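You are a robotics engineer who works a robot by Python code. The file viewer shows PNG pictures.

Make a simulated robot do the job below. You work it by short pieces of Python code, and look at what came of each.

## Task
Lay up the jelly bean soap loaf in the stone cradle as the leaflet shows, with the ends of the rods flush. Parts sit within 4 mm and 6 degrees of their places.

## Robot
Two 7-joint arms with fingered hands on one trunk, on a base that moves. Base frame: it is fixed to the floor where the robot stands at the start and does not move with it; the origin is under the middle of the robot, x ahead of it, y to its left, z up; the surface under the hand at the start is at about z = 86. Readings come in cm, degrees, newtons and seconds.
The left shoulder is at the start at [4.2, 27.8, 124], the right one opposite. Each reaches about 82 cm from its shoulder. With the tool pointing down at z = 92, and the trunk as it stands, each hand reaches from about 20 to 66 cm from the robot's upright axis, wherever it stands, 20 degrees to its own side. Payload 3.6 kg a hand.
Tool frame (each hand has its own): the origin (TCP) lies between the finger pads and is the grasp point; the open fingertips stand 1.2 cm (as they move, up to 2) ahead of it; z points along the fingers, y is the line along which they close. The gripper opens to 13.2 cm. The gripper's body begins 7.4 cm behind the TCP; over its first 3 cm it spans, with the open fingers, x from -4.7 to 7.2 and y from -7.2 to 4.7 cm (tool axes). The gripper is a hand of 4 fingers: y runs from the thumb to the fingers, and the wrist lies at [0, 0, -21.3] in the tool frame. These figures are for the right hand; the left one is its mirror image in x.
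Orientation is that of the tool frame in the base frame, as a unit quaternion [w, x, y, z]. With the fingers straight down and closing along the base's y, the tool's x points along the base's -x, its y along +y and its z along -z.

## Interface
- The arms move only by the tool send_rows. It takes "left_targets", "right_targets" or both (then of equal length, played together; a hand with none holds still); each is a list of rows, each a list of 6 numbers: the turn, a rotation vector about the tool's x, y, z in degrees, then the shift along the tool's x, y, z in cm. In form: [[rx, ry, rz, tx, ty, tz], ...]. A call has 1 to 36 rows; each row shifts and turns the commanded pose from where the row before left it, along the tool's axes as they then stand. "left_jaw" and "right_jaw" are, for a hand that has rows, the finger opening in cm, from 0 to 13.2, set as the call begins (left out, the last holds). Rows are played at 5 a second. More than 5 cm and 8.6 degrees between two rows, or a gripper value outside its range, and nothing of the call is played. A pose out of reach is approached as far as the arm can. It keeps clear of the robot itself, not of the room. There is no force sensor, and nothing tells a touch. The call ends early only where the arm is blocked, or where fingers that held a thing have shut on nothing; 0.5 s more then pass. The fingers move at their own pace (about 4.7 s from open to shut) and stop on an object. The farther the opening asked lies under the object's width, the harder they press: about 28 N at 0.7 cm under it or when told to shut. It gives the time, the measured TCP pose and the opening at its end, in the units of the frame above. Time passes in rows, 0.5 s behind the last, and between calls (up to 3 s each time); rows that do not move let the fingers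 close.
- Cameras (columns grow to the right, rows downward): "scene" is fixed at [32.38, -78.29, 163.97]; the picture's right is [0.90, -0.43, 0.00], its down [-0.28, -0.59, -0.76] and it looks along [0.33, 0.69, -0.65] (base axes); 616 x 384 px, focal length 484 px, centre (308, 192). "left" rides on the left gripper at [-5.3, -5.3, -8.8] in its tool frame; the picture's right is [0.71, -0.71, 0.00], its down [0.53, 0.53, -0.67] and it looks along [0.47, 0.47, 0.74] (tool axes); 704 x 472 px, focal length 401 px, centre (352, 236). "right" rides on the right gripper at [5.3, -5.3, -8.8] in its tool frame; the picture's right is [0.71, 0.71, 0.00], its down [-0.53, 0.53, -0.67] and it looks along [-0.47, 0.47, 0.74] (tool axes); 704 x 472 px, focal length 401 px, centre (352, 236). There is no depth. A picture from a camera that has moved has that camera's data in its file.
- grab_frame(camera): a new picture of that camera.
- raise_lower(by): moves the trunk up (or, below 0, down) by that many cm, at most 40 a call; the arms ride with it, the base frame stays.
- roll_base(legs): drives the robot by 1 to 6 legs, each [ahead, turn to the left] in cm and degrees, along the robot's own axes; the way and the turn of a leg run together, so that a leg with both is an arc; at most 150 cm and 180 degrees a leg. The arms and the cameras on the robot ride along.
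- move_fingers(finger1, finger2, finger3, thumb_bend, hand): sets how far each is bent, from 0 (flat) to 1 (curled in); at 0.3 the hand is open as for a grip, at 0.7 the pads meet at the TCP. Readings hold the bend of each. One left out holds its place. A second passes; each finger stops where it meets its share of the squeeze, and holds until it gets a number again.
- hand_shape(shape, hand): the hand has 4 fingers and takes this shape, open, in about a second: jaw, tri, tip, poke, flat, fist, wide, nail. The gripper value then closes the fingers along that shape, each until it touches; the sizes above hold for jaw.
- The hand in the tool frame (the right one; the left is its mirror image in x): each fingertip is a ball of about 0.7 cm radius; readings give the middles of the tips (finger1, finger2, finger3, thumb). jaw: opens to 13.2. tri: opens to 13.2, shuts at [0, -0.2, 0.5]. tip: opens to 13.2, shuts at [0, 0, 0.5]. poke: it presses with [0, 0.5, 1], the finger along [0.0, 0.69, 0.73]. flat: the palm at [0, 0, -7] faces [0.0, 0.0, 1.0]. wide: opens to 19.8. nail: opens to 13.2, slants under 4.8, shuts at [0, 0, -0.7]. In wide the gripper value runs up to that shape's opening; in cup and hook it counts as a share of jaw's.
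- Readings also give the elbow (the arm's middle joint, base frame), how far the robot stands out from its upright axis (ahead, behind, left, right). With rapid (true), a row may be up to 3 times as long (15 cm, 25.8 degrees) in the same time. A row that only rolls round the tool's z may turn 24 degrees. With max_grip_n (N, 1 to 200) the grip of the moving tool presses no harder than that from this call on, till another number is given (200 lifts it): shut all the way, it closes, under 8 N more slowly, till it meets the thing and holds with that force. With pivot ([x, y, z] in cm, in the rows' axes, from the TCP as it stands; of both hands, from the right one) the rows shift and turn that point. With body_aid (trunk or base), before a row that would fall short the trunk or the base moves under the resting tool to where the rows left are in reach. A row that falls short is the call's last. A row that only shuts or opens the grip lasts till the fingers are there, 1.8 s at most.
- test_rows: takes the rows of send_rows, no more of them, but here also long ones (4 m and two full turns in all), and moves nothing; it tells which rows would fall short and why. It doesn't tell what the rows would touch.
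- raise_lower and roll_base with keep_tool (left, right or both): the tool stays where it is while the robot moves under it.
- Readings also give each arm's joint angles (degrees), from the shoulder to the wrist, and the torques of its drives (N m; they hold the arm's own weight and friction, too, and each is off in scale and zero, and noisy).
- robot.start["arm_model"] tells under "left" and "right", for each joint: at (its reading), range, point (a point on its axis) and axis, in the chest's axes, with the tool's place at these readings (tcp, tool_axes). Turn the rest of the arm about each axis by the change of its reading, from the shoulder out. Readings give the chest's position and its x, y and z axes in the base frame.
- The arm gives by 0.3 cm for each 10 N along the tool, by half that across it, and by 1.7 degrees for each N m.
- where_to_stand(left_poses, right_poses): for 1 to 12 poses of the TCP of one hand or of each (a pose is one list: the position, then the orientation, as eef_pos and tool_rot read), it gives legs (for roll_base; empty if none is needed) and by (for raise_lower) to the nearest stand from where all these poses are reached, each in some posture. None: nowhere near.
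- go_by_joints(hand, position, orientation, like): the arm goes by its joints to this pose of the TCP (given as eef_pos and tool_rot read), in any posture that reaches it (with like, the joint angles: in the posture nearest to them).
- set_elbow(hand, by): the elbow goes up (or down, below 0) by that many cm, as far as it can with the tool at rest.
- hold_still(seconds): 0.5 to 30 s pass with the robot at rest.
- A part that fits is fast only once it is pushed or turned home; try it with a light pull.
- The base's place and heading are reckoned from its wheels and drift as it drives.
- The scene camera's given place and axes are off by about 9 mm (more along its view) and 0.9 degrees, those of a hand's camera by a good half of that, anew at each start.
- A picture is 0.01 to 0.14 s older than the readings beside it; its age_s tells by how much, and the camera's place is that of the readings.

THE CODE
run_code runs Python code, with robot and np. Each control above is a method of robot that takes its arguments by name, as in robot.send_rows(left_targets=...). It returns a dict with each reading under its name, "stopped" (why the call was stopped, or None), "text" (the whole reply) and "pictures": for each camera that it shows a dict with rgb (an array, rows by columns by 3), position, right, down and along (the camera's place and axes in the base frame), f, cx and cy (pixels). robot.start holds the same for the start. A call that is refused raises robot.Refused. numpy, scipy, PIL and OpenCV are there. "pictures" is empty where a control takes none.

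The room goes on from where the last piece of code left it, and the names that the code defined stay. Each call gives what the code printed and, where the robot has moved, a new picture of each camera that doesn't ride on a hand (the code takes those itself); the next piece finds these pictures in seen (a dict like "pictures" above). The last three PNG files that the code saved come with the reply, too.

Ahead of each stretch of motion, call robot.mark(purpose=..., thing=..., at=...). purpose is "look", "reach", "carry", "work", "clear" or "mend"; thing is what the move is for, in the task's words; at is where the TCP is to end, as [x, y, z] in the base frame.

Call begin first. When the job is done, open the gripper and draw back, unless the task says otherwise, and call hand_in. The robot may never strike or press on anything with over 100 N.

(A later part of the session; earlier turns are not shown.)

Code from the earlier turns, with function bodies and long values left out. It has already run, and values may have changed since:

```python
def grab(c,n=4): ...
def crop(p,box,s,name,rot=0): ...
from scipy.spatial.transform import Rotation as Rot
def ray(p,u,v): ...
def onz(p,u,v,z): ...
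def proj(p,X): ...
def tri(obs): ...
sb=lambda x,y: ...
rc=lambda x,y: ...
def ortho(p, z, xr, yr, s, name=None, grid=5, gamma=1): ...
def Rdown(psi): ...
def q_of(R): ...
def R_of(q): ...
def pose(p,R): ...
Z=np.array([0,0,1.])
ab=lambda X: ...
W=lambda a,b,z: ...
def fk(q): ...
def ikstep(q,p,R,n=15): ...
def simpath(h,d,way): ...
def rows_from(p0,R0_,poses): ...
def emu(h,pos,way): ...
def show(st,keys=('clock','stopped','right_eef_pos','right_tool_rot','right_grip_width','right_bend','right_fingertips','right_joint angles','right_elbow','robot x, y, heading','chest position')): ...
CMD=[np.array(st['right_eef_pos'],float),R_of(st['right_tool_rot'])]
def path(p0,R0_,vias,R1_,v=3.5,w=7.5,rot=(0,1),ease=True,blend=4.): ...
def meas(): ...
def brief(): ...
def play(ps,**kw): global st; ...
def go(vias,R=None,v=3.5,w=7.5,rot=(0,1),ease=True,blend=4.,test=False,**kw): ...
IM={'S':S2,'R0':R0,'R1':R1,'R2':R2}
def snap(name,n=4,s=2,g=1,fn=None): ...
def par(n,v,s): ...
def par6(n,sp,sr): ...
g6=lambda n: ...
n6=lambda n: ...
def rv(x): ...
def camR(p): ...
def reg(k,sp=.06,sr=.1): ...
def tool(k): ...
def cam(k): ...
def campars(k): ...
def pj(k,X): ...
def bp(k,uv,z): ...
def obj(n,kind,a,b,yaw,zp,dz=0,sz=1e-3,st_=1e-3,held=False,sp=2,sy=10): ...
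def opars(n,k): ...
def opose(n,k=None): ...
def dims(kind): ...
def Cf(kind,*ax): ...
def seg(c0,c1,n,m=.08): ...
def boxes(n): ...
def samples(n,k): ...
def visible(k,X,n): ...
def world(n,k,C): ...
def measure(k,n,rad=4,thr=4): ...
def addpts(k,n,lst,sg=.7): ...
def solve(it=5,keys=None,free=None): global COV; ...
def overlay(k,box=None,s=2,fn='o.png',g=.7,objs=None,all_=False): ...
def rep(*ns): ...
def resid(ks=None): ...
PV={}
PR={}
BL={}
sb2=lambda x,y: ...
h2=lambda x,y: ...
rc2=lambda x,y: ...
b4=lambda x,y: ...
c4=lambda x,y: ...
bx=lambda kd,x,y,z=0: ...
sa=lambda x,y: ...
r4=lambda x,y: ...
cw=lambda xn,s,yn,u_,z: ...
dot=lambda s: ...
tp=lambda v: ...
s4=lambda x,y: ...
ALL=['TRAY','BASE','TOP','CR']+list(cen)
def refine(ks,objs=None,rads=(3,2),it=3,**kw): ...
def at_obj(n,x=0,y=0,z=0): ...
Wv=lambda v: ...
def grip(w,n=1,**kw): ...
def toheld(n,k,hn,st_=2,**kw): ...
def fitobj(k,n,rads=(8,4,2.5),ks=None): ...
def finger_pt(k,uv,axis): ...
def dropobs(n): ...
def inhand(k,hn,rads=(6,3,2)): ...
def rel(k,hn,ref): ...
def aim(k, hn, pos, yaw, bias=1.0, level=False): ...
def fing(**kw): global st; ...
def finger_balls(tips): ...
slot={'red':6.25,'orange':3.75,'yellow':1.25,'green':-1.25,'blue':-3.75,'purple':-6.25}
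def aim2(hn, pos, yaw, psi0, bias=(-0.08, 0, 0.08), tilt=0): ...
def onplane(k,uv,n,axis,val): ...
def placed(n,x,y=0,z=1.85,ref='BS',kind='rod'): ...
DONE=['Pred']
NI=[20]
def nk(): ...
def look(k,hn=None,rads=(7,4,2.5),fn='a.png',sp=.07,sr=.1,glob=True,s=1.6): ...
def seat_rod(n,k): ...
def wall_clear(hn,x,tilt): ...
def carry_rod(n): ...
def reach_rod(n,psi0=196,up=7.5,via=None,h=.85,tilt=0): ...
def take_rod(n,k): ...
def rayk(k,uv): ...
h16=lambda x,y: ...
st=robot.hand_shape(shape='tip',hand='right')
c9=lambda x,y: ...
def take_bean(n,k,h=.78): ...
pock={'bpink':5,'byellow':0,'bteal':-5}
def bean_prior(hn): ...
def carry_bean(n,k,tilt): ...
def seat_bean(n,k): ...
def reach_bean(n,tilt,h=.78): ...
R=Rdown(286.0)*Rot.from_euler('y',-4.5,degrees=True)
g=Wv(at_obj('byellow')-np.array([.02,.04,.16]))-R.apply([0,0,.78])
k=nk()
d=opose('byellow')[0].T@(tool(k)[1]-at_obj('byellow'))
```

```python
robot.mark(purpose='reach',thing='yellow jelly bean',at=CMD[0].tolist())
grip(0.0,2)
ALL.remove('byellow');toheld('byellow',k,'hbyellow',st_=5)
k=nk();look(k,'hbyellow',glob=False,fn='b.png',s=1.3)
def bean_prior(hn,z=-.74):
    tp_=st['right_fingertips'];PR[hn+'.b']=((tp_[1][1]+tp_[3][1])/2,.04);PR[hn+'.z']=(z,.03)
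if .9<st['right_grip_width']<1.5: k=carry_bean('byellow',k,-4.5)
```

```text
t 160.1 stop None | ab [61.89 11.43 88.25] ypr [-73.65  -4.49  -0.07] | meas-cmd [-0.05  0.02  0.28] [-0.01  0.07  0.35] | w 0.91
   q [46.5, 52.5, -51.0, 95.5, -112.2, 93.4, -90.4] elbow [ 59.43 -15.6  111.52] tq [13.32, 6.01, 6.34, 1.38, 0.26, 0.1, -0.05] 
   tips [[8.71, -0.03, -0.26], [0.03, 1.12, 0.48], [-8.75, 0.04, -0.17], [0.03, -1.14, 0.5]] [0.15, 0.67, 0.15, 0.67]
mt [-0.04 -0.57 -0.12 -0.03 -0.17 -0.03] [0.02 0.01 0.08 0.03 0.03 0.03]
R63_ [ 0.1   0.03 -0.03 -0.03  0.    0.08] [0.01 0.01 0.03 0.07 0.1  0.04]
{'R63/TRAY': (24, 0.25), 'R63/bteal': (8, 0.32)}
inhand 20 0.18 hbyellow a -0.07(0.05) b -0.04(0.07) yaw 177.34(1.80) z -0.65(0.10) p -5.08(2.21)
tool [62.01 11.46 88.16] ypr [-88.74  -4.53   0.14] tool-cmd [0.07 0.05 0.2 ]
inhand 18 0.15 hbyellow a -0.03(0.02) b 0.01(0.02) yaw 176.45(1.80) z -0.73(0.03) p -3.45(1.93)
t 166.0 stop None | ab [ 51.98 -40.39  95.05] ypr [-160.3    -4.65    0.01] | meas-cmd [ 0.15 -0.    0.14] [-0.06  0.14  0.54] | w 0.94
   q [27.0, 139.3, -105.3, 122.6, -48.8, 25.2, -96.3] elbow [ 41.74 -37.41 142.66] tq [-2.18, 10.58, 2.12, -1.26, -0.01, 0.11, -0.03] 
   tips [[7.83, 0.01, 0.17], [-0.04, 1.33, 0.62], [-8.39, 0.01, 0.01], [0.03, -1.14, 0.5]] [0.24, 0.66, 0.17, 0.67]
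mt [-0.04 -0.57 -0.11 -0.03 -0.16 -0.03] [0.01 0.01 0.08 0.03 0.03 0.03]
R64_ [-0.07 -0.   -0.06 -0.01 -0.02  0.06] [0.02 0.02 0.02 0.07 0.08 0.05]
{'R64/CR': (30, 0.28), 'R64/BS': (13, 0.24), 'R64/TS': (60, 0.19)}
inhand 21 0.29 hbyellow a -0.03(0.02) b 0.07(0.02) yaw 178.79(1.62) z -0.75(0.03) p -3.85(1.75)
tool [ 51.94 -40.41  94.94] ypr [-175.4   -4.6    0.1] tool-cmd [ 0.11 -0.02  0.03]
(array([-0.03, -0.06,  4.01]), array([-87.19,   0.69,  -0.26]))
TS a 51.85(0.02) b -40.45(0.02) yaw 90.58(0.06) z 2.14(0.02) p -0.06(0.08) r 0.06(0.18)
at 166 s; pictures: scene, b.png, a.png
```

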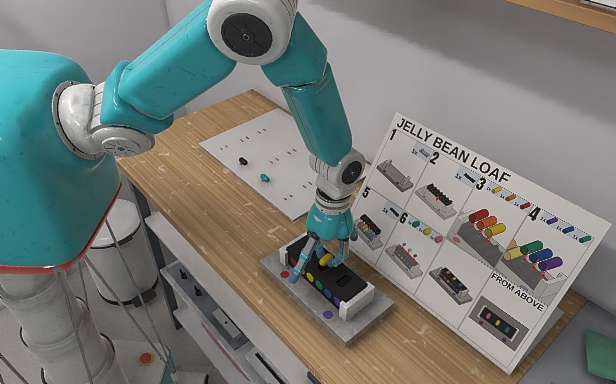

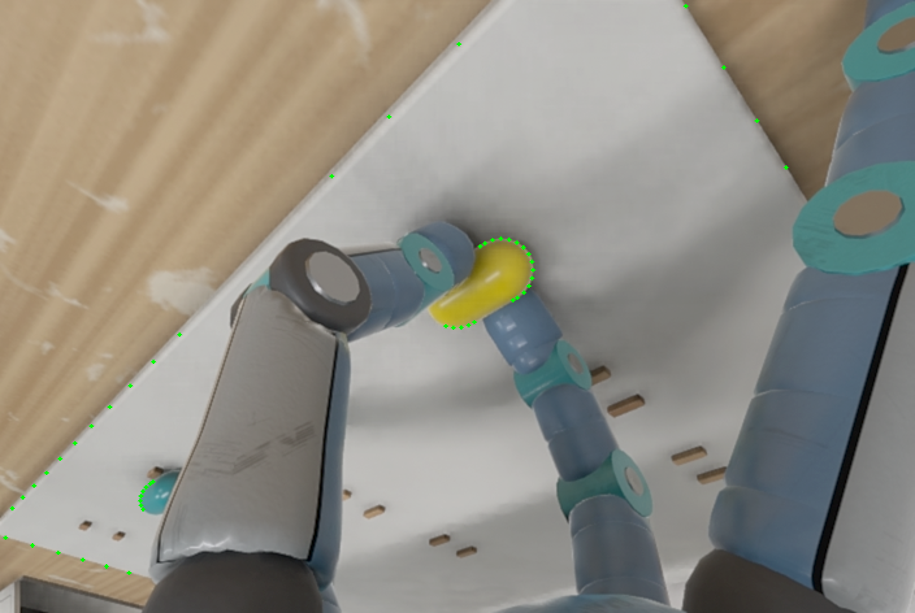

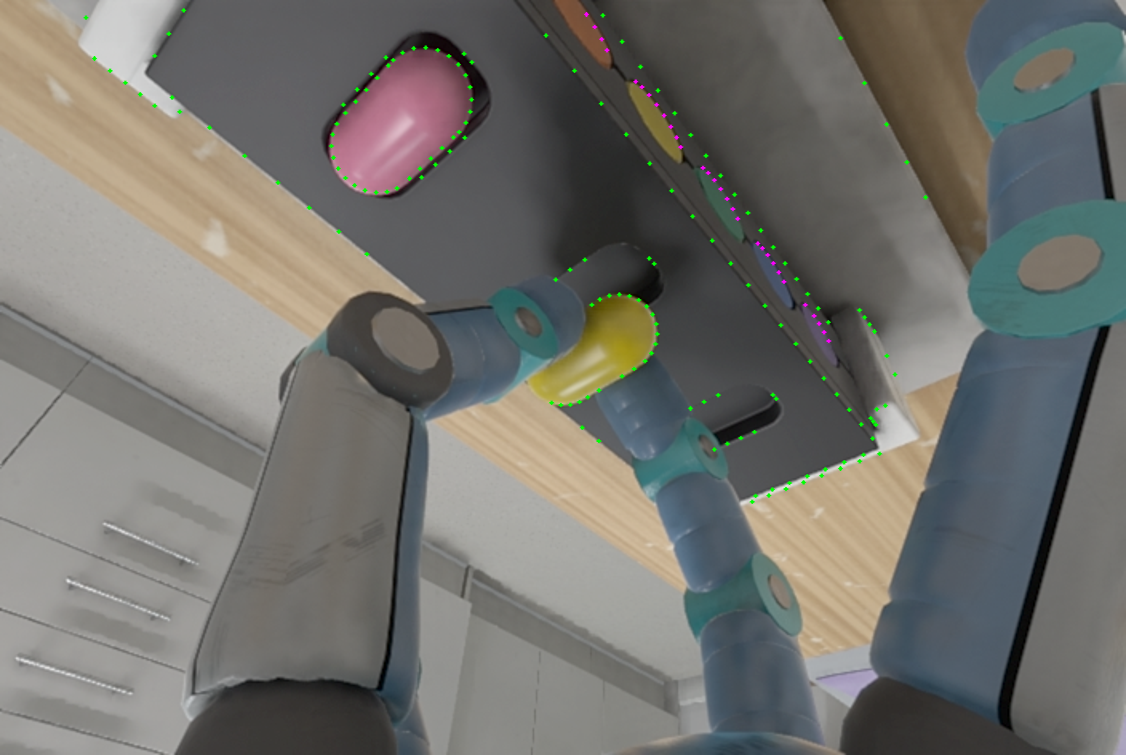

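```python
ok=seat_bean('byellow',k);print(ok)
if ok:
    k=reach_bean('bteal',4.5)
```

```text
t 167.1 stop None | ab [ 51.87 -40.46  94.12] ypr [-163.78   -4.54    0.16] | meas-cmd [ 0.11 -0.1   0.36] [-0.17 -0.01  0.37] | w 1.03
   q [26.1, 137.4, -105.7, 122.1, -48.1, 23.3, -93.5] elbow [ 42.23 -37.51 142.15] tq [-1.09, 8.3, 2.03, -1.06, 0.04, -0.19, -0.05] 
   tips [[7.83, 0.01, 0.17], [0.01, 1.23, 0.5], [-8.53, 0.01, -0.04], [0.03, -1.14, 0.5]] [0.24, 0.67, 0.17, 0.67]
mt [-0.04 -0.57 -0.11 -0.03 -0.16 -0.03] [0.01 0.01 0.08 0.03 0.03 0.03]
R65_ [ 0.03 -0.   -0.   -0.07 -0.07  0.06] [0.01 0.01 0.01 0.06 0.07 0.05]
{'R65/CR': (23, 0.78), 'R65/BS': (8, 0.22), 'R65/TS': (59, 0.29)}
inhand 19 0.28 hbyellow a -0.01(0.02) b 0.02(0.02) yaw 177.65(1.94) z -0.76(0.03) p -1.45(2.13)
tool [ 51.85 -40.45  94.04] ypr [-178.79   -4.51    0.22] tool-cmd [ 0.09 -0.09  0.28]
[-0.02  0.05  3.1 ] [-91.72   2.98  -0.46]
False
at 167 s; pictures: scene, b.png
```

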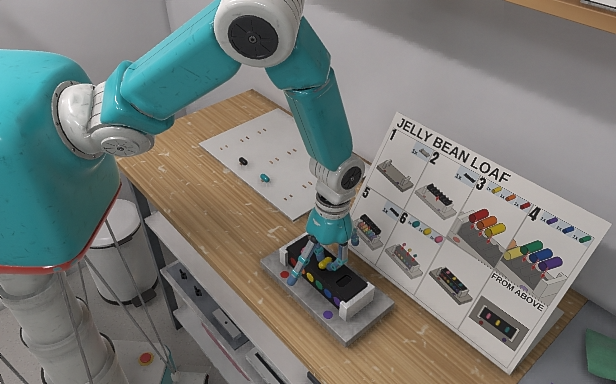

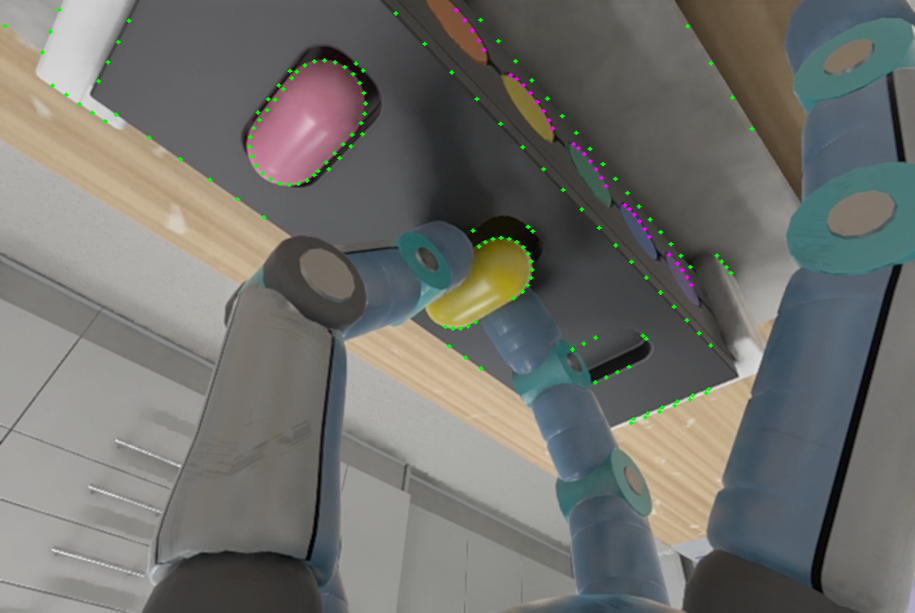

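```python
def release_bean(n):
    robot.mark(purpose='clear',thing=n[1:]+' jelly bean',at=(CMD[0]+3*Z).tolist())
    play([(CMD[0]+.06*Z,CMD[1])],right_jaw=2.7)
    placed(n,pock[n],z=PV['tH']+.17,ref='TS',kind='bean');ALL.remove('P'+n);DONE.append('P'+n);PR['P'+n+'.z']=(PV['P'+n+'.z'],.03)
    k=nk();look(k,fn=None,glob=False);fitobj(k,'P'+n);m=np.median(np.abs(BL[(k,'P'+n)]['f']()));dropobs('P'+n);d,e=rel(k,'P'+n,'TS');print('PLACED',d,e,m);overlay(k,fn='a.png',s=1.6)
    return abs(d[0]-pock[n])<.2 and abs(d[1])<.25 and abs(e[0]-90)<4 and m<.8
ok=release_bean('byellow')
if ok: k=reach_bean('bteal',4.5)
```

```text
t 168.7 stop None | ab [ 51.92 -40.35  93.99] ypr [-163.77   -4.52    0.05] | meas-cmd [0.16 0.01 0.17] [-0.05  0.01  0.36] | w 2.99
   q [26.2, 137.2, -105.7, 122.1, -48.0, 23.2, -93.6] elbow [ 42.45 -37.8  142.07] tq [-2.01, 10.1, 1.66, -2.24, -0.05, 0.08, -0.05] 
   tips [[9.18, 0.01, -0.49], [0.01, 1.66, 0.37], [-9.35, -0.01, -0.6], [0.01, -1.75, 0.22]] [0.1, 0.65, 0.1, 0.61]
mt [-0.04 -0.57 -0.11 -0.03 -0.16 -0.03] [0.01 0.01 0.08 0.03 0.03 0.03]
R66_ [-0.02 -0.04 -0.02 -0.05 -0.07  0.05] [0.01 0.01 0.01 0.06 0.07 0.04]
{'R66/CR': (26, 0.45), 'R66/BS': (10, 0.17), 'R66/TS': (64, 0.28)}
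tool [ 51.89 -40.37  93.95] ypr [-178.69   -4.58    0.08] tool-cmd [ 0.13 -0.01  0.13]
PLACED [ 0.09 -0.02  2.6 ] [90.72  0.06  0.06] 0.3288219845607452
t 173.2 stop None | ab [62.29 -6.59 90.17] ypr [-73.81   4.33   0.04] | meas-cmd [-0.02  0.08  0.03] [-0.15 -0.09  0.19] | w 2.74
   q [24.7, 93.0, -47.8, 120.7, -98.8, 62.2, -98.6] elbow [ 56.24 -34.07 123.79] tq [7.48, 9.92, 6.14, -0.19, -0.01, -0.06, -0.1] 
   tips [[9.61, 0.0, -0.85], [-0.03, 2.03, 0.49], [-9.6, -0.02, -0.94], [-0.01, -2.05, 0.45]] [0.06, 0.62, 0.06, 0.61]
mt [-0.04 -0.57 -0.11 -0.04 -0.16 -0.04] [0.01 0.01 0.08 0.03 0.03 0.03]
R67_ [ 0.06  0.06  0.2  -0.11 -0.08 -0.03] [0.02 0.02 0.02 0.07 0.08 0.07]
{'R67/TRAY': (14, 0.19), 'R67/bteal': (25, 0.38), 'R67/bblack': (8, 0.27)}
tool [62.35 -6.55 90.36] ypr [-88.86   4.19   0.15] tool-cmd [0.04 0.12 0.22]
tool in bean frame [ 0.1  -0.05  3.03]
at 173 s; pictures: scene, a.png, c.png
```

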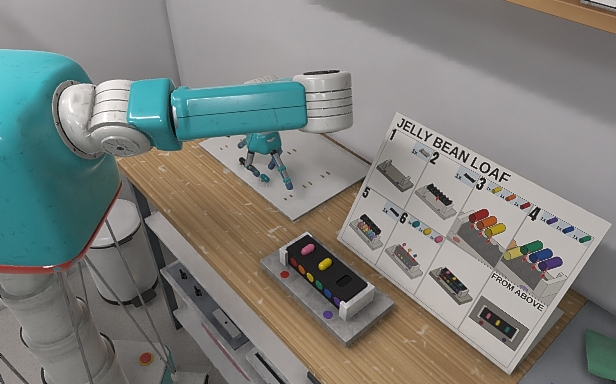

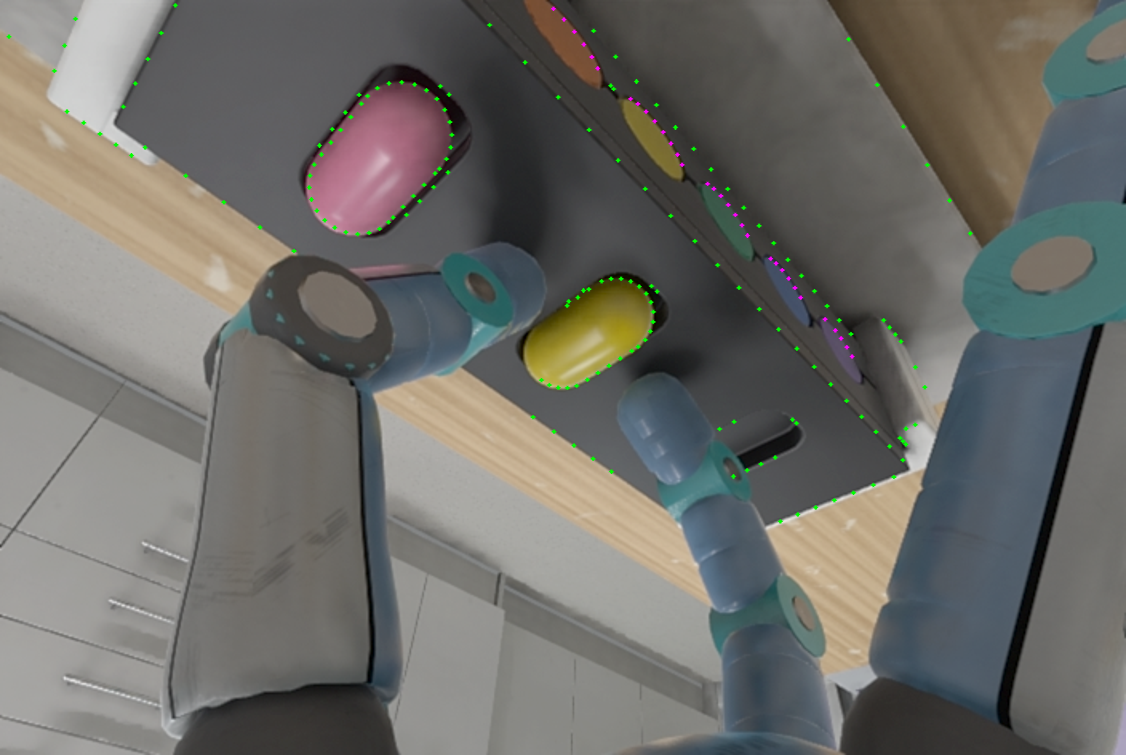

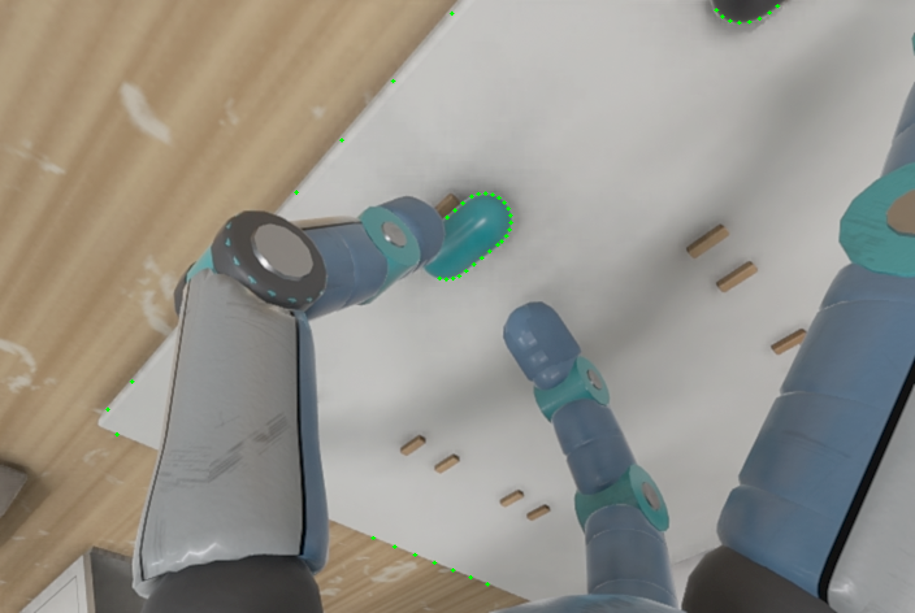

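```python
k=take_bean('bteal',k,h=.8)
if k and .8<st['right_grip_width']<1.5: k=carry_bean('bteal',k,4.5)
```

```text
t 174.1 stop None | ab [62.33 -6.68 88.08] ypr [-73.81   4.42  -0.03] | meas-cmd [0.07 0.15 0.18] [-0.08  0.    0.19] | w 2.75
   q [23.2, 90.7, -49.1, 119.0, -101.8, 60.7, -98.4] elbow [ 56.32 -33.81 122.24] tq [7.67, 11.14, 6.74, 0.41, 0.15, 0.03, -0.02] 
   tips [[9.61, 0.0, -0.85], [-0.03, 2.03, 0.49], [-9.6, -0.02, -0.94], [-0.01, -2.05, 0.45]] [0.06, 0.62, 0.06, 0.61]
mt [-0.04 -0.57 -0.11 -0.04 -0.16 -0.04] [0.01 0.01 0.08 0.03 0.03 0.03]
R68_ [-0.01 -0.03  0.09 -0.06 -0.01 -0.05] [0.01 0.01 0.01 0.08 0.1  0.06]
{'R68/TRAY': (8, 0.65), 'R68/bteal': (34, 0.47), 'R68/bblack': (10, 0.4)}
tool [62.3  -6.73 88.08] ypr [-88.89   4.41   0.04] tool-cmd [0.04 0.1  0.17]
tool in bean frame [-0.08  0.    0.75]
t 175.8 stop None | ab [62.27 -6.79 88.18] ypr [-73.96   4.4    0.13] | meas-cmd [0.01 0.04 0.28] [-0.06 -0.15  0.03] | w 1.12
   q [23.2, 90.8, -49.1, 119.1, -101.9, 60.7, -98.4] elbow [ 56.46 -33.62 122.25] tq [6.13, 9.96, 5.26, 0.48, 0.2, 0.14, -0.06] 
   tips [[8.81, 0.05, -0.25], [-0.03, 1.13, 0.52], [-8.54, -0.02, -0.08], [-0.05, -1.16, 0.5]] [0.15, 0.67, 0.15, 0.67]
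mt [-0.04 -0.57 -0.11 -0.04 -0.16 -0.04] [0.01 0.01 0.08 0.03 0.03 0.03]
R69_ [ 0.05  0.08  0.1  -0.04  0.01  0.01] [0.01 0.01 0.02 0.08 0.1  0.07]
{'R69/TRAY': (9, 0.25), 'R69/bblack': (8, 0.27)}
inhand 19 0.33 hbteal a -0.04(0.05) b 0.06(0.07) yaw 177.53(1.98) z -0.73(0.10) p 2.76(2.75)
tool [62.33 -6.75 88.18] ypr [-88.87   4.41   0.18] tool-cmd [0.07 0.08 0.27]
inhand 19 0.3 hbteal a -0.05(0.02) b 0.05(0.02) yaw 177.01(1.91) z -0.72(0.03) p 3.09(2.18)
t 180.7 stop None | ab [ 51.89 -45.5   95.06] ypr [-161.11    4.65   -0.04] | meas-cmd [ 0.14 -0.13  0.19] [ 0.09 -0.13  0.31] | w 0.93
   q [41.3, 143.9, -123.1, 117.6, -42.3, 19.9, -113.7] elbow [ 37.6  -39.91 141.85] tq [-4.39, 8.03, 2.96, -1.8, 0.05, -0.08, 0.03] 
   tips [[7.83, -0.05, 0.19], [-0.04, 1.3, 0.59], [-8.26, 0.0, 0.08], [-0.05, -1.16, 0.5]] [0.24, 0.66, 0.18, 0.67]
mt [-0.04 -0.57 -0.11 -0.05 -0.15 -0.03] [0.01 0.01 0.08 0.03 0.03 0.03]
R70_ [-0.01  0.02 -0.09 -0.08 -0.06 -0.05] [0.02 0.02 0.02 0.07 0.06 0.05]
{'R70/CR': (56, 0.35), 'R70/BS': (11, 0.07), 'R70/TS': (43, 0.12)}
inhand 21 0.45 hbteal a -0.12(0.02) b 0.05(0.02) yaw 178.65(2.01) z -0.74(0.03) p 4.86(2.51)
tool [ 51.82 -45.48  94.92] ypr [-176.14    4.54   -0.07] tool-cmd [ 0.07 -0.11  0.05]
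(array([-5.05, -0.09,  4.04]), array([-88.06,   0.23,   0.12]))
TS a 51.85(0.02) b -40.47(0.02) yaw 90.57(0.06) z 2.13(0.02) p -0.05(0.07) r 0.09(0.16)
at 181 s; pictures: scene, b.png, a.png
```

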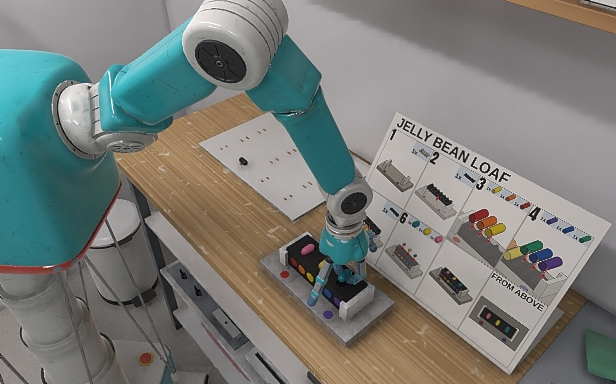

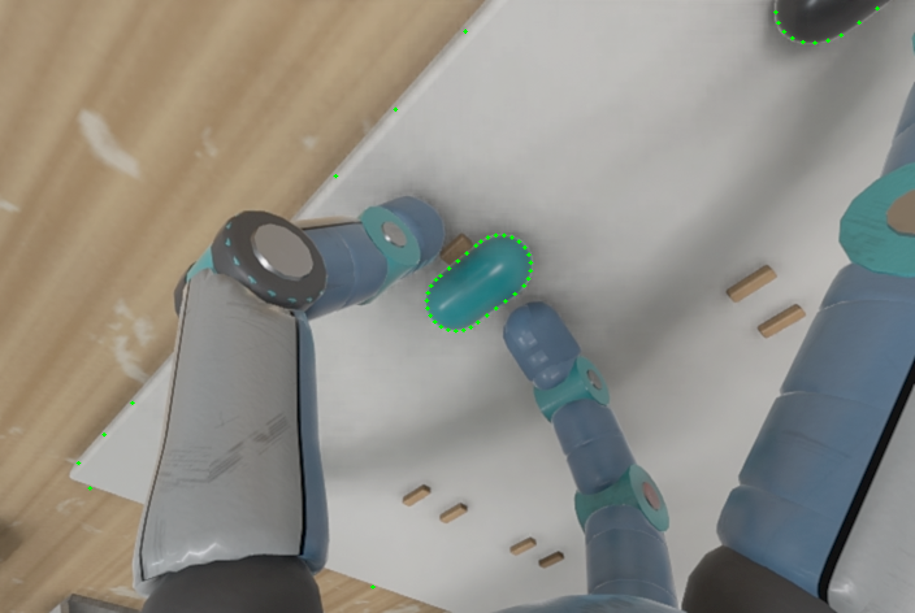

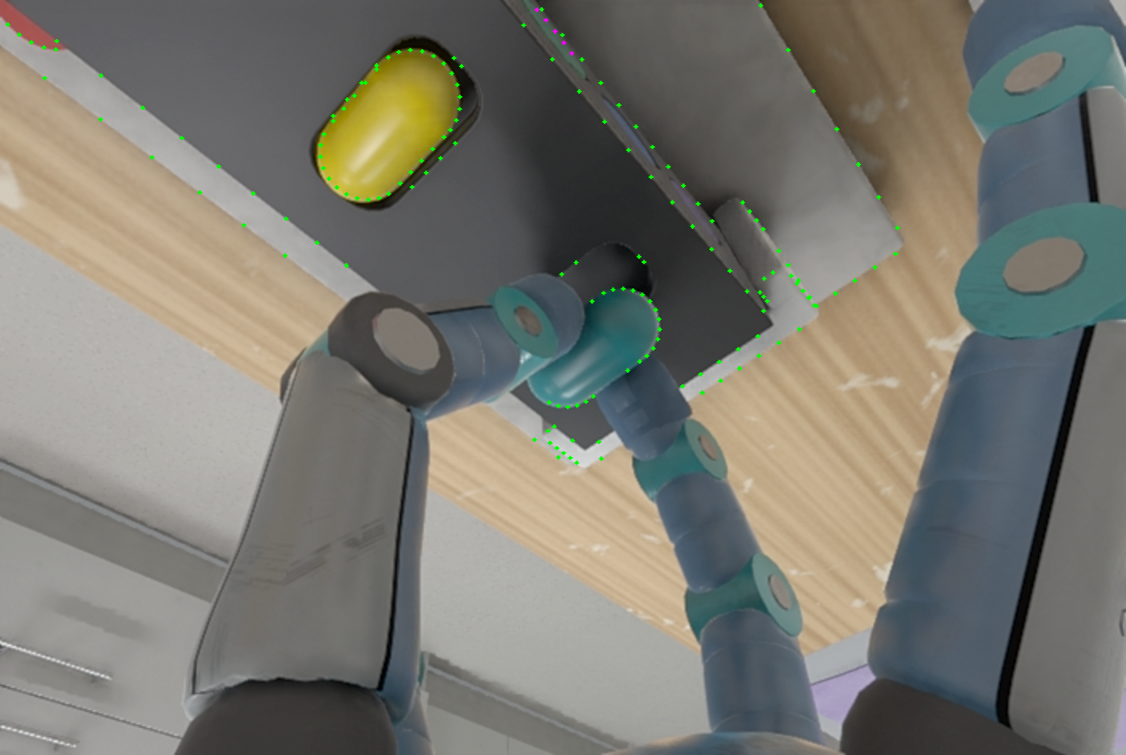

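```python
n='bteal';hn='h'+n;PV[hn+'.yaw']=178.8
p1,R1_=aim(k,hn,at_obj('TS',pock[n],0,PV['tH']+1.27+PV[hn+'.z']),PV['TS.yaw']+90)
play([(p1+z*Z,R1_) for z in(.85,.5,.22,.07,0)])
k=nk();look(k,hn,fn='b.png',s=1.3,glob=False);d,e=rel(k,hn,'TS');print(d,e)
if abs(d[0]-pock[n])<.15 and abs(d[1])<.2:
    print(release_bean(n))
    p=CMD[0].copy();pre=[(p+z*Z,CMD[1]) for z in(.4,1.2)]
    for vs in ([W(55,-38,103),W(59,-18,107)],[W(55,-36,100),W(60,-18,106)],[W(56,-30,99),W(62,-16,106)]):
        ps=pre+path(pre[-1][0],CMD[1],[p+3.2*Z]+vs,Rdown(196),3.2,7.5,(.1,.9),blend=6)
        print(robot.test_rows(right_targets=rows_from(CMD[0],CMD[1],ps))['text'])
```

```text
t 181.9 stop None | ab [ 51.86 -45.44  94.05] ypr [-163.31    4.73    0.11] | meas-cmd [ 0.2  -0.13  0.27] [-0.04 -0.25  0.2 ] | w 0.94
   q [40.9, 142.1, -124.1, 117.6, -41.6, 17.6, -111.7] elbow [ 38.54 -40.04 141.57] tq [-3.45, 6.33, 2.21, -1.39, 0.08, -0.08, -0.04] 
   tips [[7.83, -0.05, 0.19], [-0.03, 1.22, 0.53], [-8.26, 0.0, 0.08], [-0.05, -1.16, 0.5]] [0.24, 0.67, 0.18, 0.67]
mt [-0.04 -0.57 -0.11 -0.05 -0.15 -0.03] [0.01 0.01 0.08 0.03 0.03 0.03]
R71_ [-0.06 -0.01  0.01 -0.    0.04  0.  ] [0.   0.01 0.01 0.07 0.05 0.05]
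{'R71/CR': (50, 0.31), 'R71/BS': (11, 0.09), 'R71/TS': (41, 0.09)}
inhand 19 0.31 hbteal a -0.11(0.02) b 0.04(0.02) yaw 178.84(2.29) z -0.74(0.03) p 5.03(2.63)
tool [ 51.73 -45.46  94.05] ypr [-178.4     4.73    0.15] tool-cmd [ 0.08 -0.15  0.27]
[-5.03 -0.01  3.16] [-90.15   0.21  -0.11]
t 183.4 stop None | ab [ 51.76 -45.34  93.93] ypr [-163.21    4.63   -0.01] | meas-cmd [ 0.1  -0.03  0.09] [ 0.05 -0.13  0.31] | w 2.94
   q [41.1, 141.8, -124.3, 117.5, -41.6, 17.5, -111.8] elbow [ 38.64 -39.99 141.38] tq [-2.97, 7.78, 1.53, -2.2, 0.08, -0.1, -0.03] 
   tips [[9.3, 0.02, -0.61], [-0.07, 1.6, 0.23], [-9.11, -0.03, -0.45], [-0.07, -1.86, 0.26]] [0.1, 0.66, 0.1, 0.62]
mt [-0.04 -0.57 -0.11 -0.05 -0.15 -0.03] [0.01 0.01 0.08 0.03 0.03 0.03]
R72_ [-0.02 -0.04  0.07 -0.11 -0.02 -0.03] [0.   0.01 0.01 0.07 0.05 0.05]
{'R72/CR': (52, 0.42), 'R72/BS': (11, 0.07), 'R72/TS': (45, 0.13)}
tool [ 51.76 -45.4   93.93] ypr [-178.34    4.66    0.09] tool-cmd [ 0.1  -0.09  0.09]
PLACED [-4.96 -0.03  2.6 ] [90.42  0.09  0.06] 0.361364087681882
True
right hand would fall short: row 6, 7, 8, 9, 10, 11, 12, 13, 14, 15 (row 6: joint 2 at its end (1 is at the shoulder); short by 1.7 cm and 0.0 degrees; another posture of the arm reaches the last pose; with body_aid the robot looks for a place from which the rows are in reach)
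right fingertips at the last pose, as now bent (base frame): [[70.5, 0.4, 107.8], [62.1, -3.7, 106.8], [52.9, -4.7, 107.5], [61.2, -0.4, 106.9]]
right hand would fall short: row 7, 8, 9, 10, 11, 12, 13, 14 (row 7: joint 2 at its end (1 is at the shoulder); short by 1.9 cm and 0.0 degrees; another posture of the arm reaches the last pose; with body_aid the robot looks for a place from which the rows are in reach)
right fingertips at the last pose, as now bent (base frame): [[71.5, 0.7, 106.8], [63.1, -3.4, 105.9], [53.9, -4.4, 106.5], [62.1, -0.2, 105.9]]
every row is in reach
right fingertips at the last pose, as now bent (base frame): [[72.9, 3.1, 106.8], [64.5, -1.0, 105.9], [55.3, -2.0, 106.5], [63.5, 2.3, 105.9]]
at 183 s; pictures: scene, b.png, a.png
```

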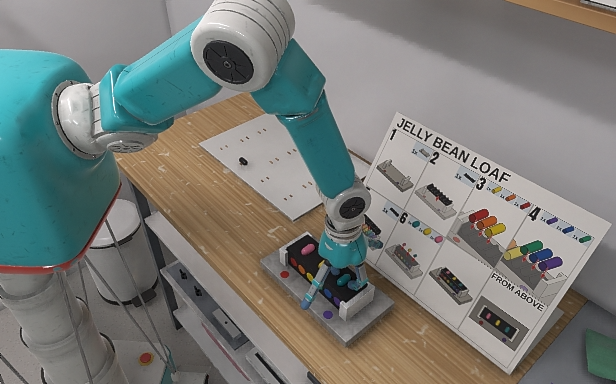

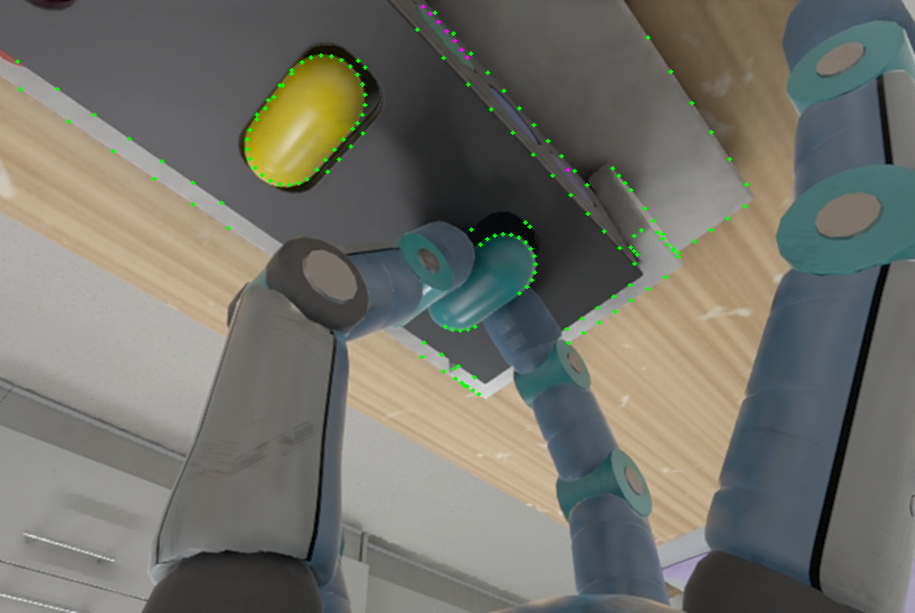

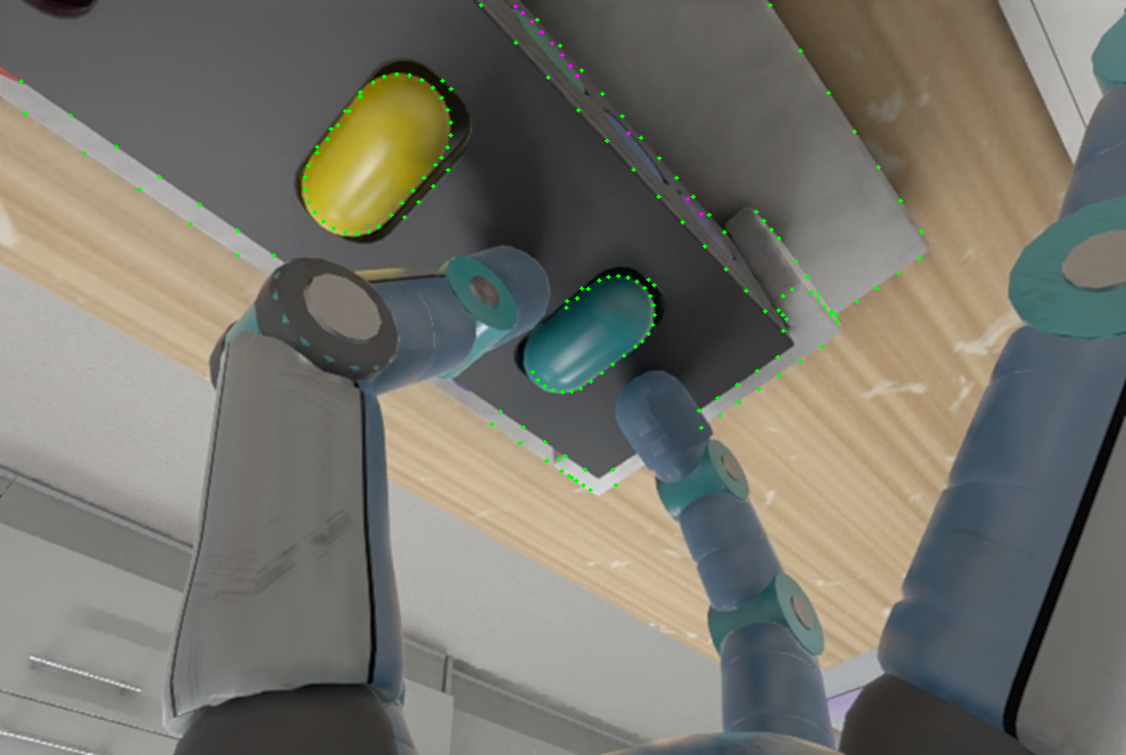

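```python
robot.mark(purpose='clear',thing='jelly bean soap loaf',at=W(62,-16,106).tolist())
p=CMD[0].copy();pre=[(p+z*Z,CMD[1]) for z in(.6,1.5)]
ps=pre+path(pre[-1][0],CMD[1],[p+3.2*Z,W(56,-30,99),W(62,-16,106)],Rdown(196),3.2,7.5,(.1,.9),blend=6)
r=robot.test_rows(right_targets=rows_from(CMD[0],CMD[1],ps));print(r['text'])
if 'every row is in reach' in r: play(ps,right_jaw=13.2,max_grip_n=200)
k=nk();look(k,fn='a.png',s=2,glob=False)
IM['Sf']=grab('scene',8);reg('Sf');IM['Sf']['objs']=ALL+DONE
overlay('Sf',(260,220,400,350),9,fn='b.png',objs=['CR','TS','BS','Pbpink','Pbyellow','Pbteal'])
# rod ends in the scene picture: place of each end face along the rod, from its colour patch
im=IM['Sf']['rgb'].astype(float)
for n,x in slot.items():
    c=pj('Sf',at_obj('BS',x,PV['sW']/2,2.0));u0,v0=int(c[0]),int(c[1]);pt=im[v0-7:v0+8,u0-7:u0+8];ch=pt-pt.mean(2,keepdims=True);c0=ch[7,7]
    w=(ch@c0)/(c0@c0);cs=(ch@c0)/np.linalg.norm(c0)/(np.linalg.norm(ch,axis=2)+1e-6);w=np.clip(w,0,1)*(w>.3)*(cs>.93)
    vv,uu=np.mgrid[v0-7:v0+8,u0-7:u0+8]+.5;uv=((w*uu).sum()/w.sum(),(w*vv).sum()/w.sum())
    print(n,onplane('Sf',uv,'BS',2,2.0)-[x,PV['sW']/2,2],'| hand cam',rel(k,'P'+n,'CR')[0]-[x,0,0])
for n in ['BS','TS','Pbpink','Pbyellow','Pbteal']: print(n,rel(k,n,'CR'))
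crop(IM['Sf'],(190,90,616,384),3.2,'c.png')
```

```text
every row is in reach
right fingertips at the last pose, as now bent (base frame): [[72.9, 3.1, 106.8], [64.5, -1.0, 105.9], [55.3, -2.0, 106.5], [63.5, 2.3, 105.9]]
t 187.0 stop None | ab [ 61.97 -16.   106.13] ypr [-163.9     0.11    0.02] | meas-cmd [-0.03 -0.    0.13] [ 0.02 -0.11  0.1 ] | w 13.08
   q [18.5, 134.4, -40.5, 126.6, -59.5, 54.7, -36.8] elbow [ 45.86 -34.3  143.09] tq [4.09, 9.28, 4.33, -2.48, 0.09, -0.05, -0.06] 
   tips [[9.62, 0.04, -0.93], [0.02, 7.35, 0.52], [-9.0, -0.01, -0.35], [0.03, -7.34, 0.52]] [0.05, 0.3, 0.11, 0.3]
mt [-0.04 -0.57 -0.11 -0.05 -0.15 -0.03] [0.01 0.01 0.08 0.03 0.03 0.03]
R73_ [-0.05 -0.07 -0.03 -0.02  0.03  0.01] [0.03 0.02 0.04 0.06 0.07 0.04]
{'R73/TRAY': (15, 0.39), 'R73/CR': (120, 0.25), 'R73/BS': (16, 0.13), 'R73/TS': (45, 0.3)}
tool [ 61.96 -16.15 106.08] ypr [-178.75   -0.      0.21] tool-cmd [-0.04 -0.15  0.08]
red [-0.59 -0.09  0.  ] | hand cam [-0.04 -0.14  2.08]
orange [ 0.41 -0.06  0.  ] | hand cam [-0.03 -0.03  2.04]
yellow [ 0.07 -0.07  0.  ] | hand cam [-0.02 -0.06  2.06]
green [ 0.06 -0.12  0.  ] | hand cam [ 0.01 -0.06  2.05]
blue [ 0.06 -0.1   0.  ] | hand cam [-0.02  0.01  2.04]
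purple [ 0.19 -0.13  0.  ] | hand cam [-0.02  0.01  2.02]
BS (array([-0.01, -0.  ,  0.  ]), array([-0.42,  0.  ,  0.  ]))
TS (array([-0.08, -0.01,  2.13]), array([-0.2 , -0.05,  0.09]))
Pbpink (array([ 4.98, -0.03,  4.74]), array([90.02,  0.  ,  0.  ]))
Pbyellow (array([ 0.02, -0.03,  4.74]), array([90.53,  0.  ,  0.  ]))
Pbteal (array([-5.04, -0.03,  4.73]), array([90.22,  0.  ,  0.  ]))
at 187 s; pictures: scene, a.png, b.png, c.png
```

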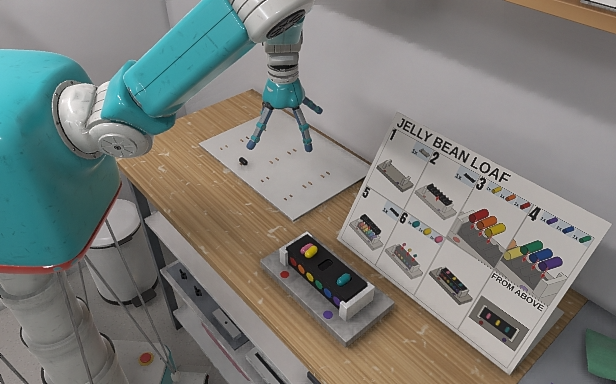

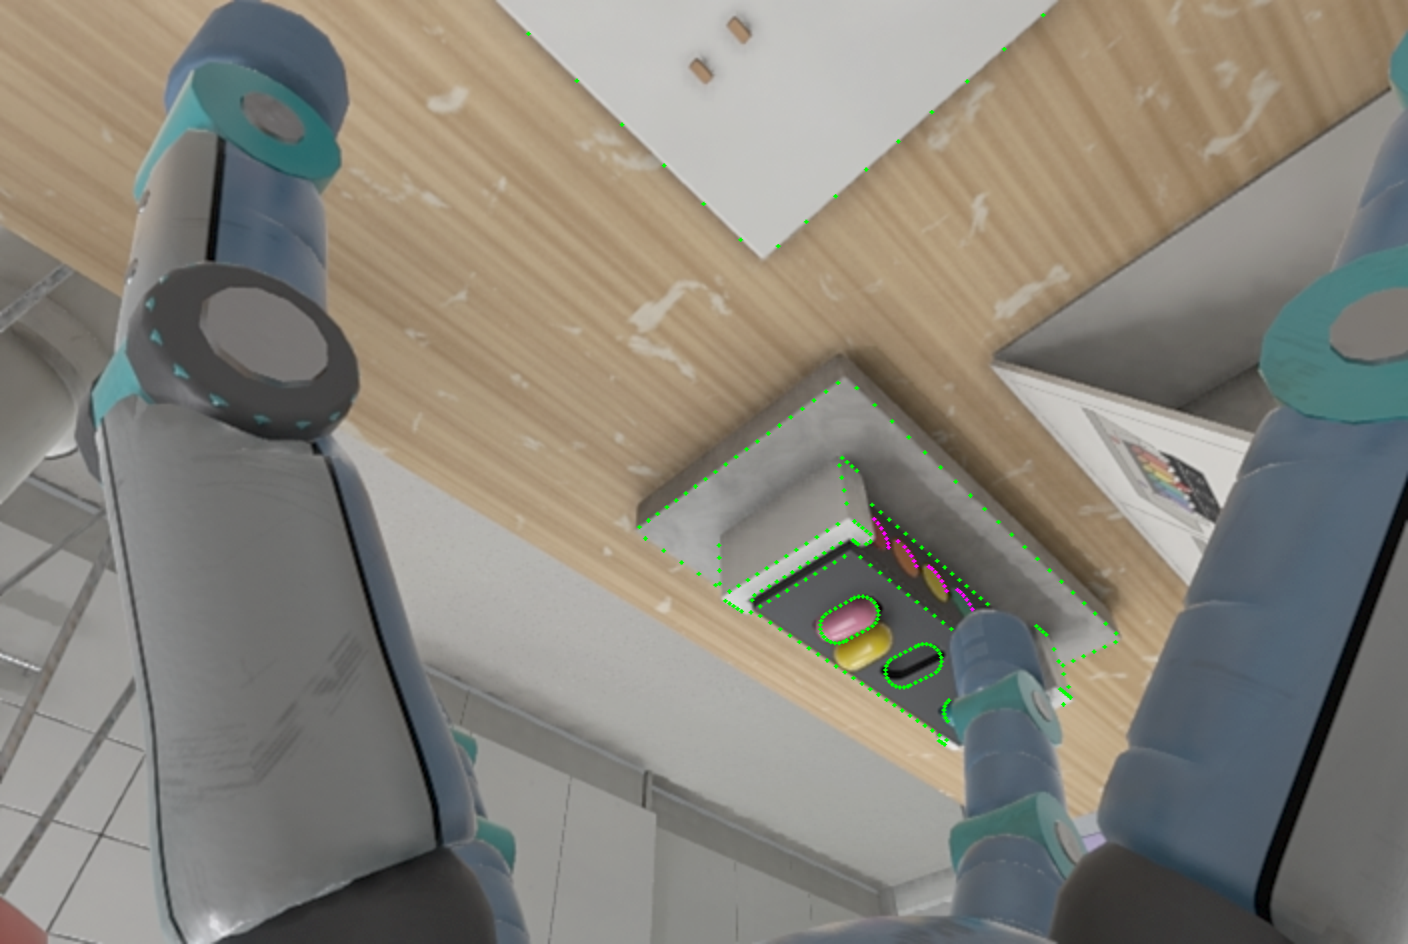

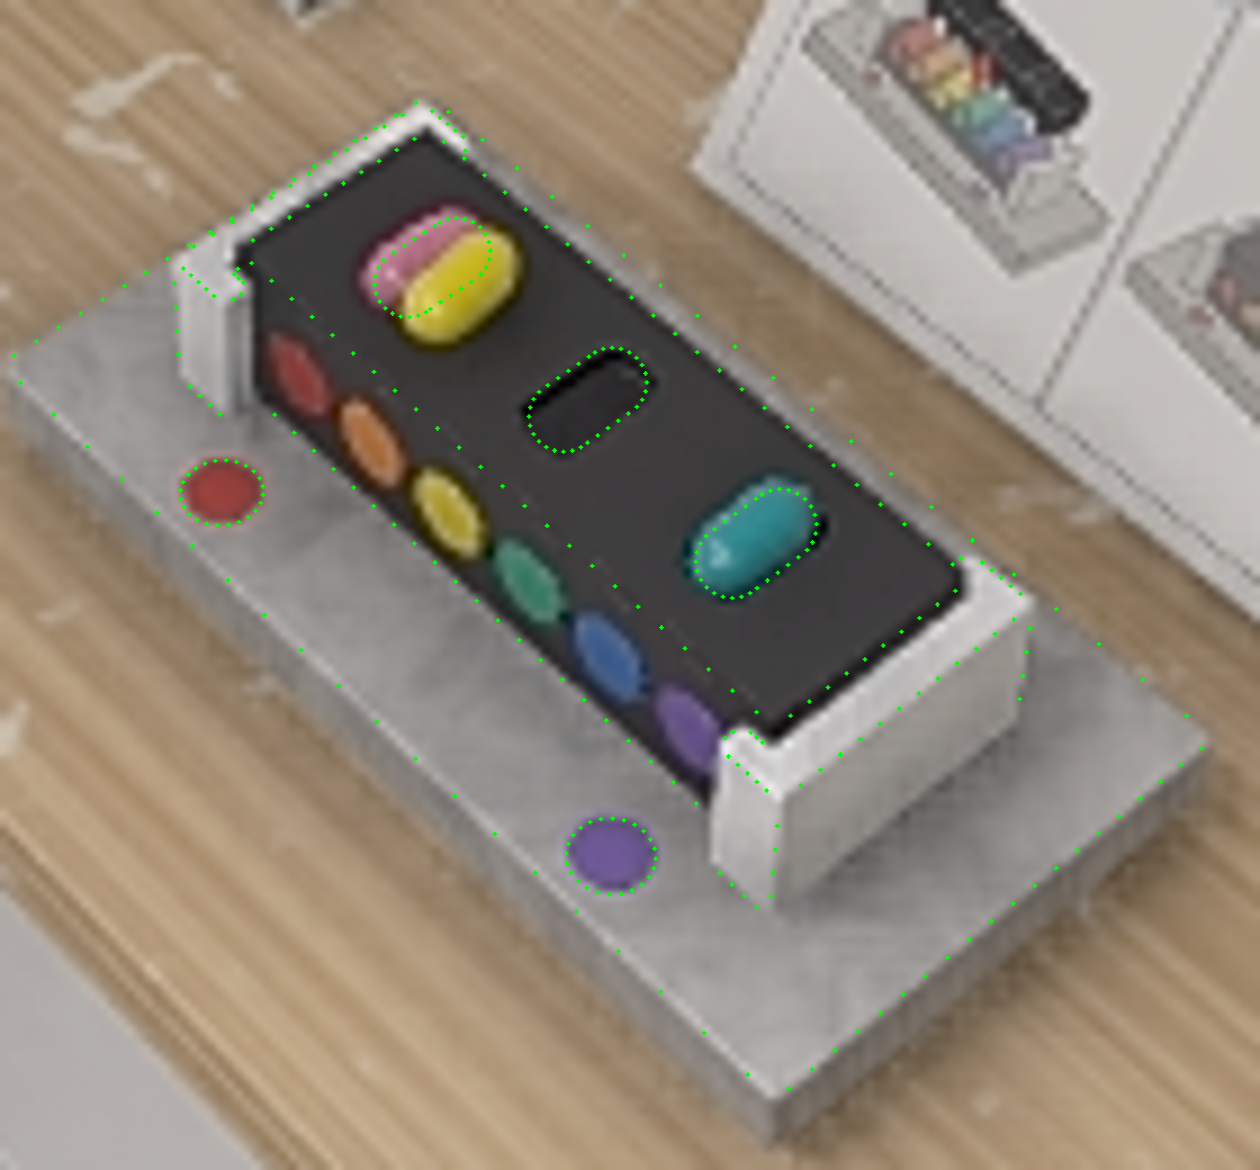

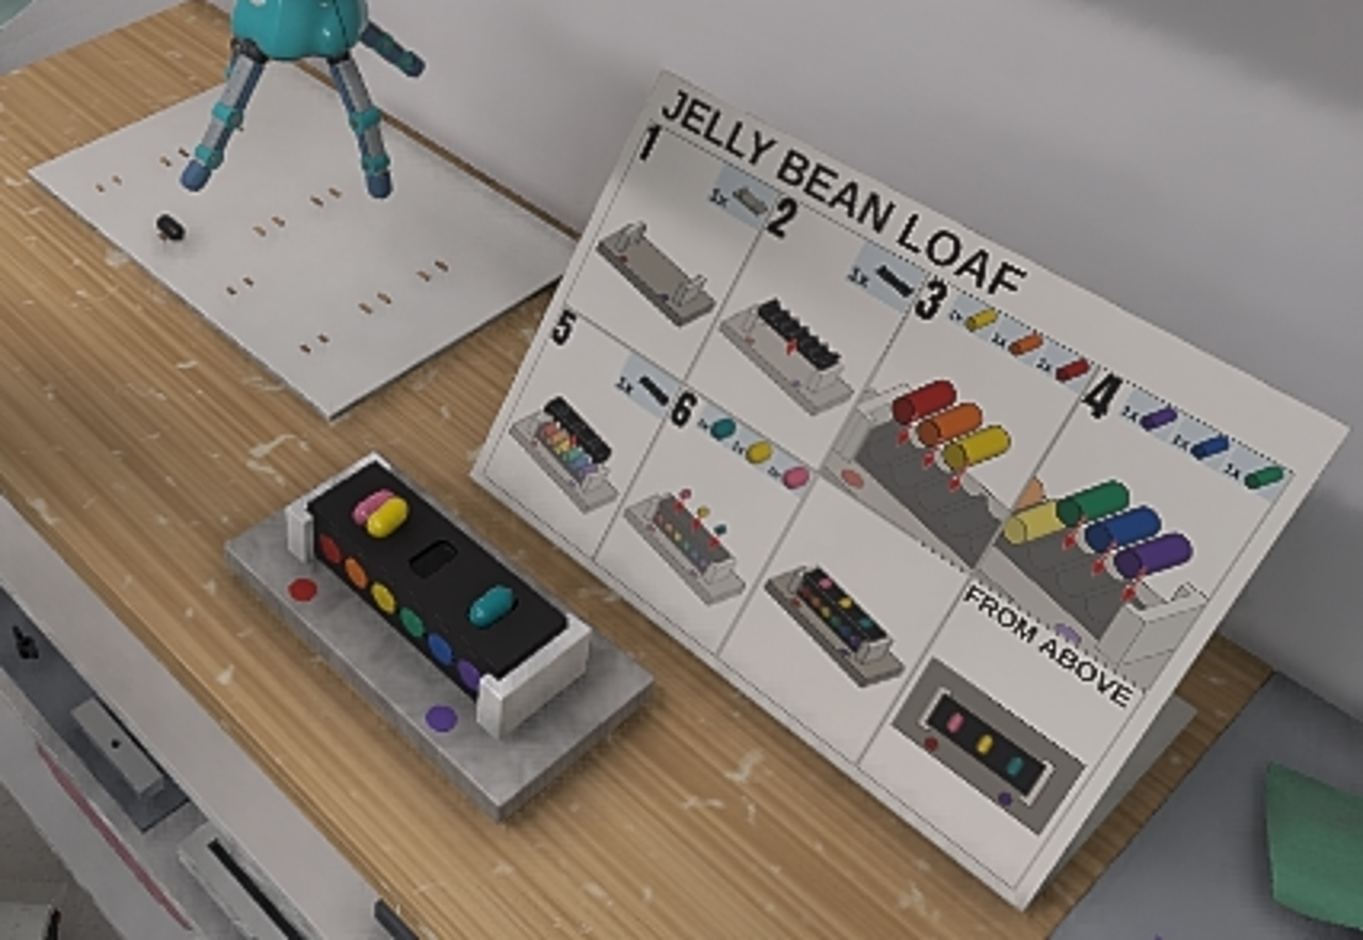

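```python
k=nk();look(k,fn=None,glob=False);IM['Sf']=grab('scene',8);reg('Sf')
for n in ['Pbpink','Pbyellow','Pbteal']: DONE.remove(n)
def bean_at(n,x,y,z,yaw=0,sz=.04,st_=1e-3):
    q=at_obj('TS',x,y,PV['tH']+z);obj(n,'bean',q[0],q[1],PV['TS.yaw']+90+yaw,['zcr'],dz=q[2]-PV['zcr'],sz=sz,sp=.4,sy=12,st_=st_)
    if n not in DONE: DONE.append(n)
bean_at('Pbpink',5.08,0,.18);bean_at('Pbyellow',3.75,.2,.71);bean_at('Pbteal',-5,0,.18,6)
IM[k]['objs']=IM['Sf']['objs']=ALL+DONE
for n in ['Pbyellow','Pbpink','Pbteal']:
    fitobj(k,n,rads=(3,2,2),ks=[k,'Sf']);print(n,rel(k,n,'TS'));rep(n);dropobs(n)
overlay('Sf',(290,232,365,297),16,fn='b.png',objs=['Pbpink','Pbyellow','Pbteal'])
overlay(k,(385,275,490,365),11,fn='a.png',objs=['Pbpink','Pbyellow','Pbteal','TS'])
```

```text
mt [-0.04 -0.57 -0.11 -0.05 -0.15 -0.03] [0.01 0.01 0.08 0.03 0.03 0.03]
R74_ [-0.04 -0.07 -0.03 -0.02  0.03  0.01] [0.03 0.02 0.04 0.06 0.07 0.04]
{'R74/TRAY': (15, 0.39), 'R74/CR': (120, 0.25), 'R74/BS': (16, 0.11), 'R74/TS': (45, 0.3)}
tool [ 61.96 -16.15 106.08] ypr [-178.75   -0.      0.21] tool-cmd [-0.04 -0.15  0.08]
Pbyellow (array([3.79, 0.29, 3.21]), array([95.68,  0.09,  0.06]))
Pbyellow a 51.53(0.02) b -36.68(0.03) yaw 186.26(1.90) z 5.35(0.02)
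Pbpink (array([5.23, 0.01, 2.64]), array([85.25,  0.1 ,  0.05]))
Pbpink a 51.79(0.02) b -35.24(0.03) yaw 175.82(1.92) z 4.78(0.02)
Pbteal (array([-4.78, -0.05,  2.63]), array([92.27,  0.09,  0.06]))
Pbteal a 51.95(0.04) b -45.25(0.03) yaw 182.85(2.68) z 4.76(0.03)
at 187 s; pictures: b.png, a.png
```

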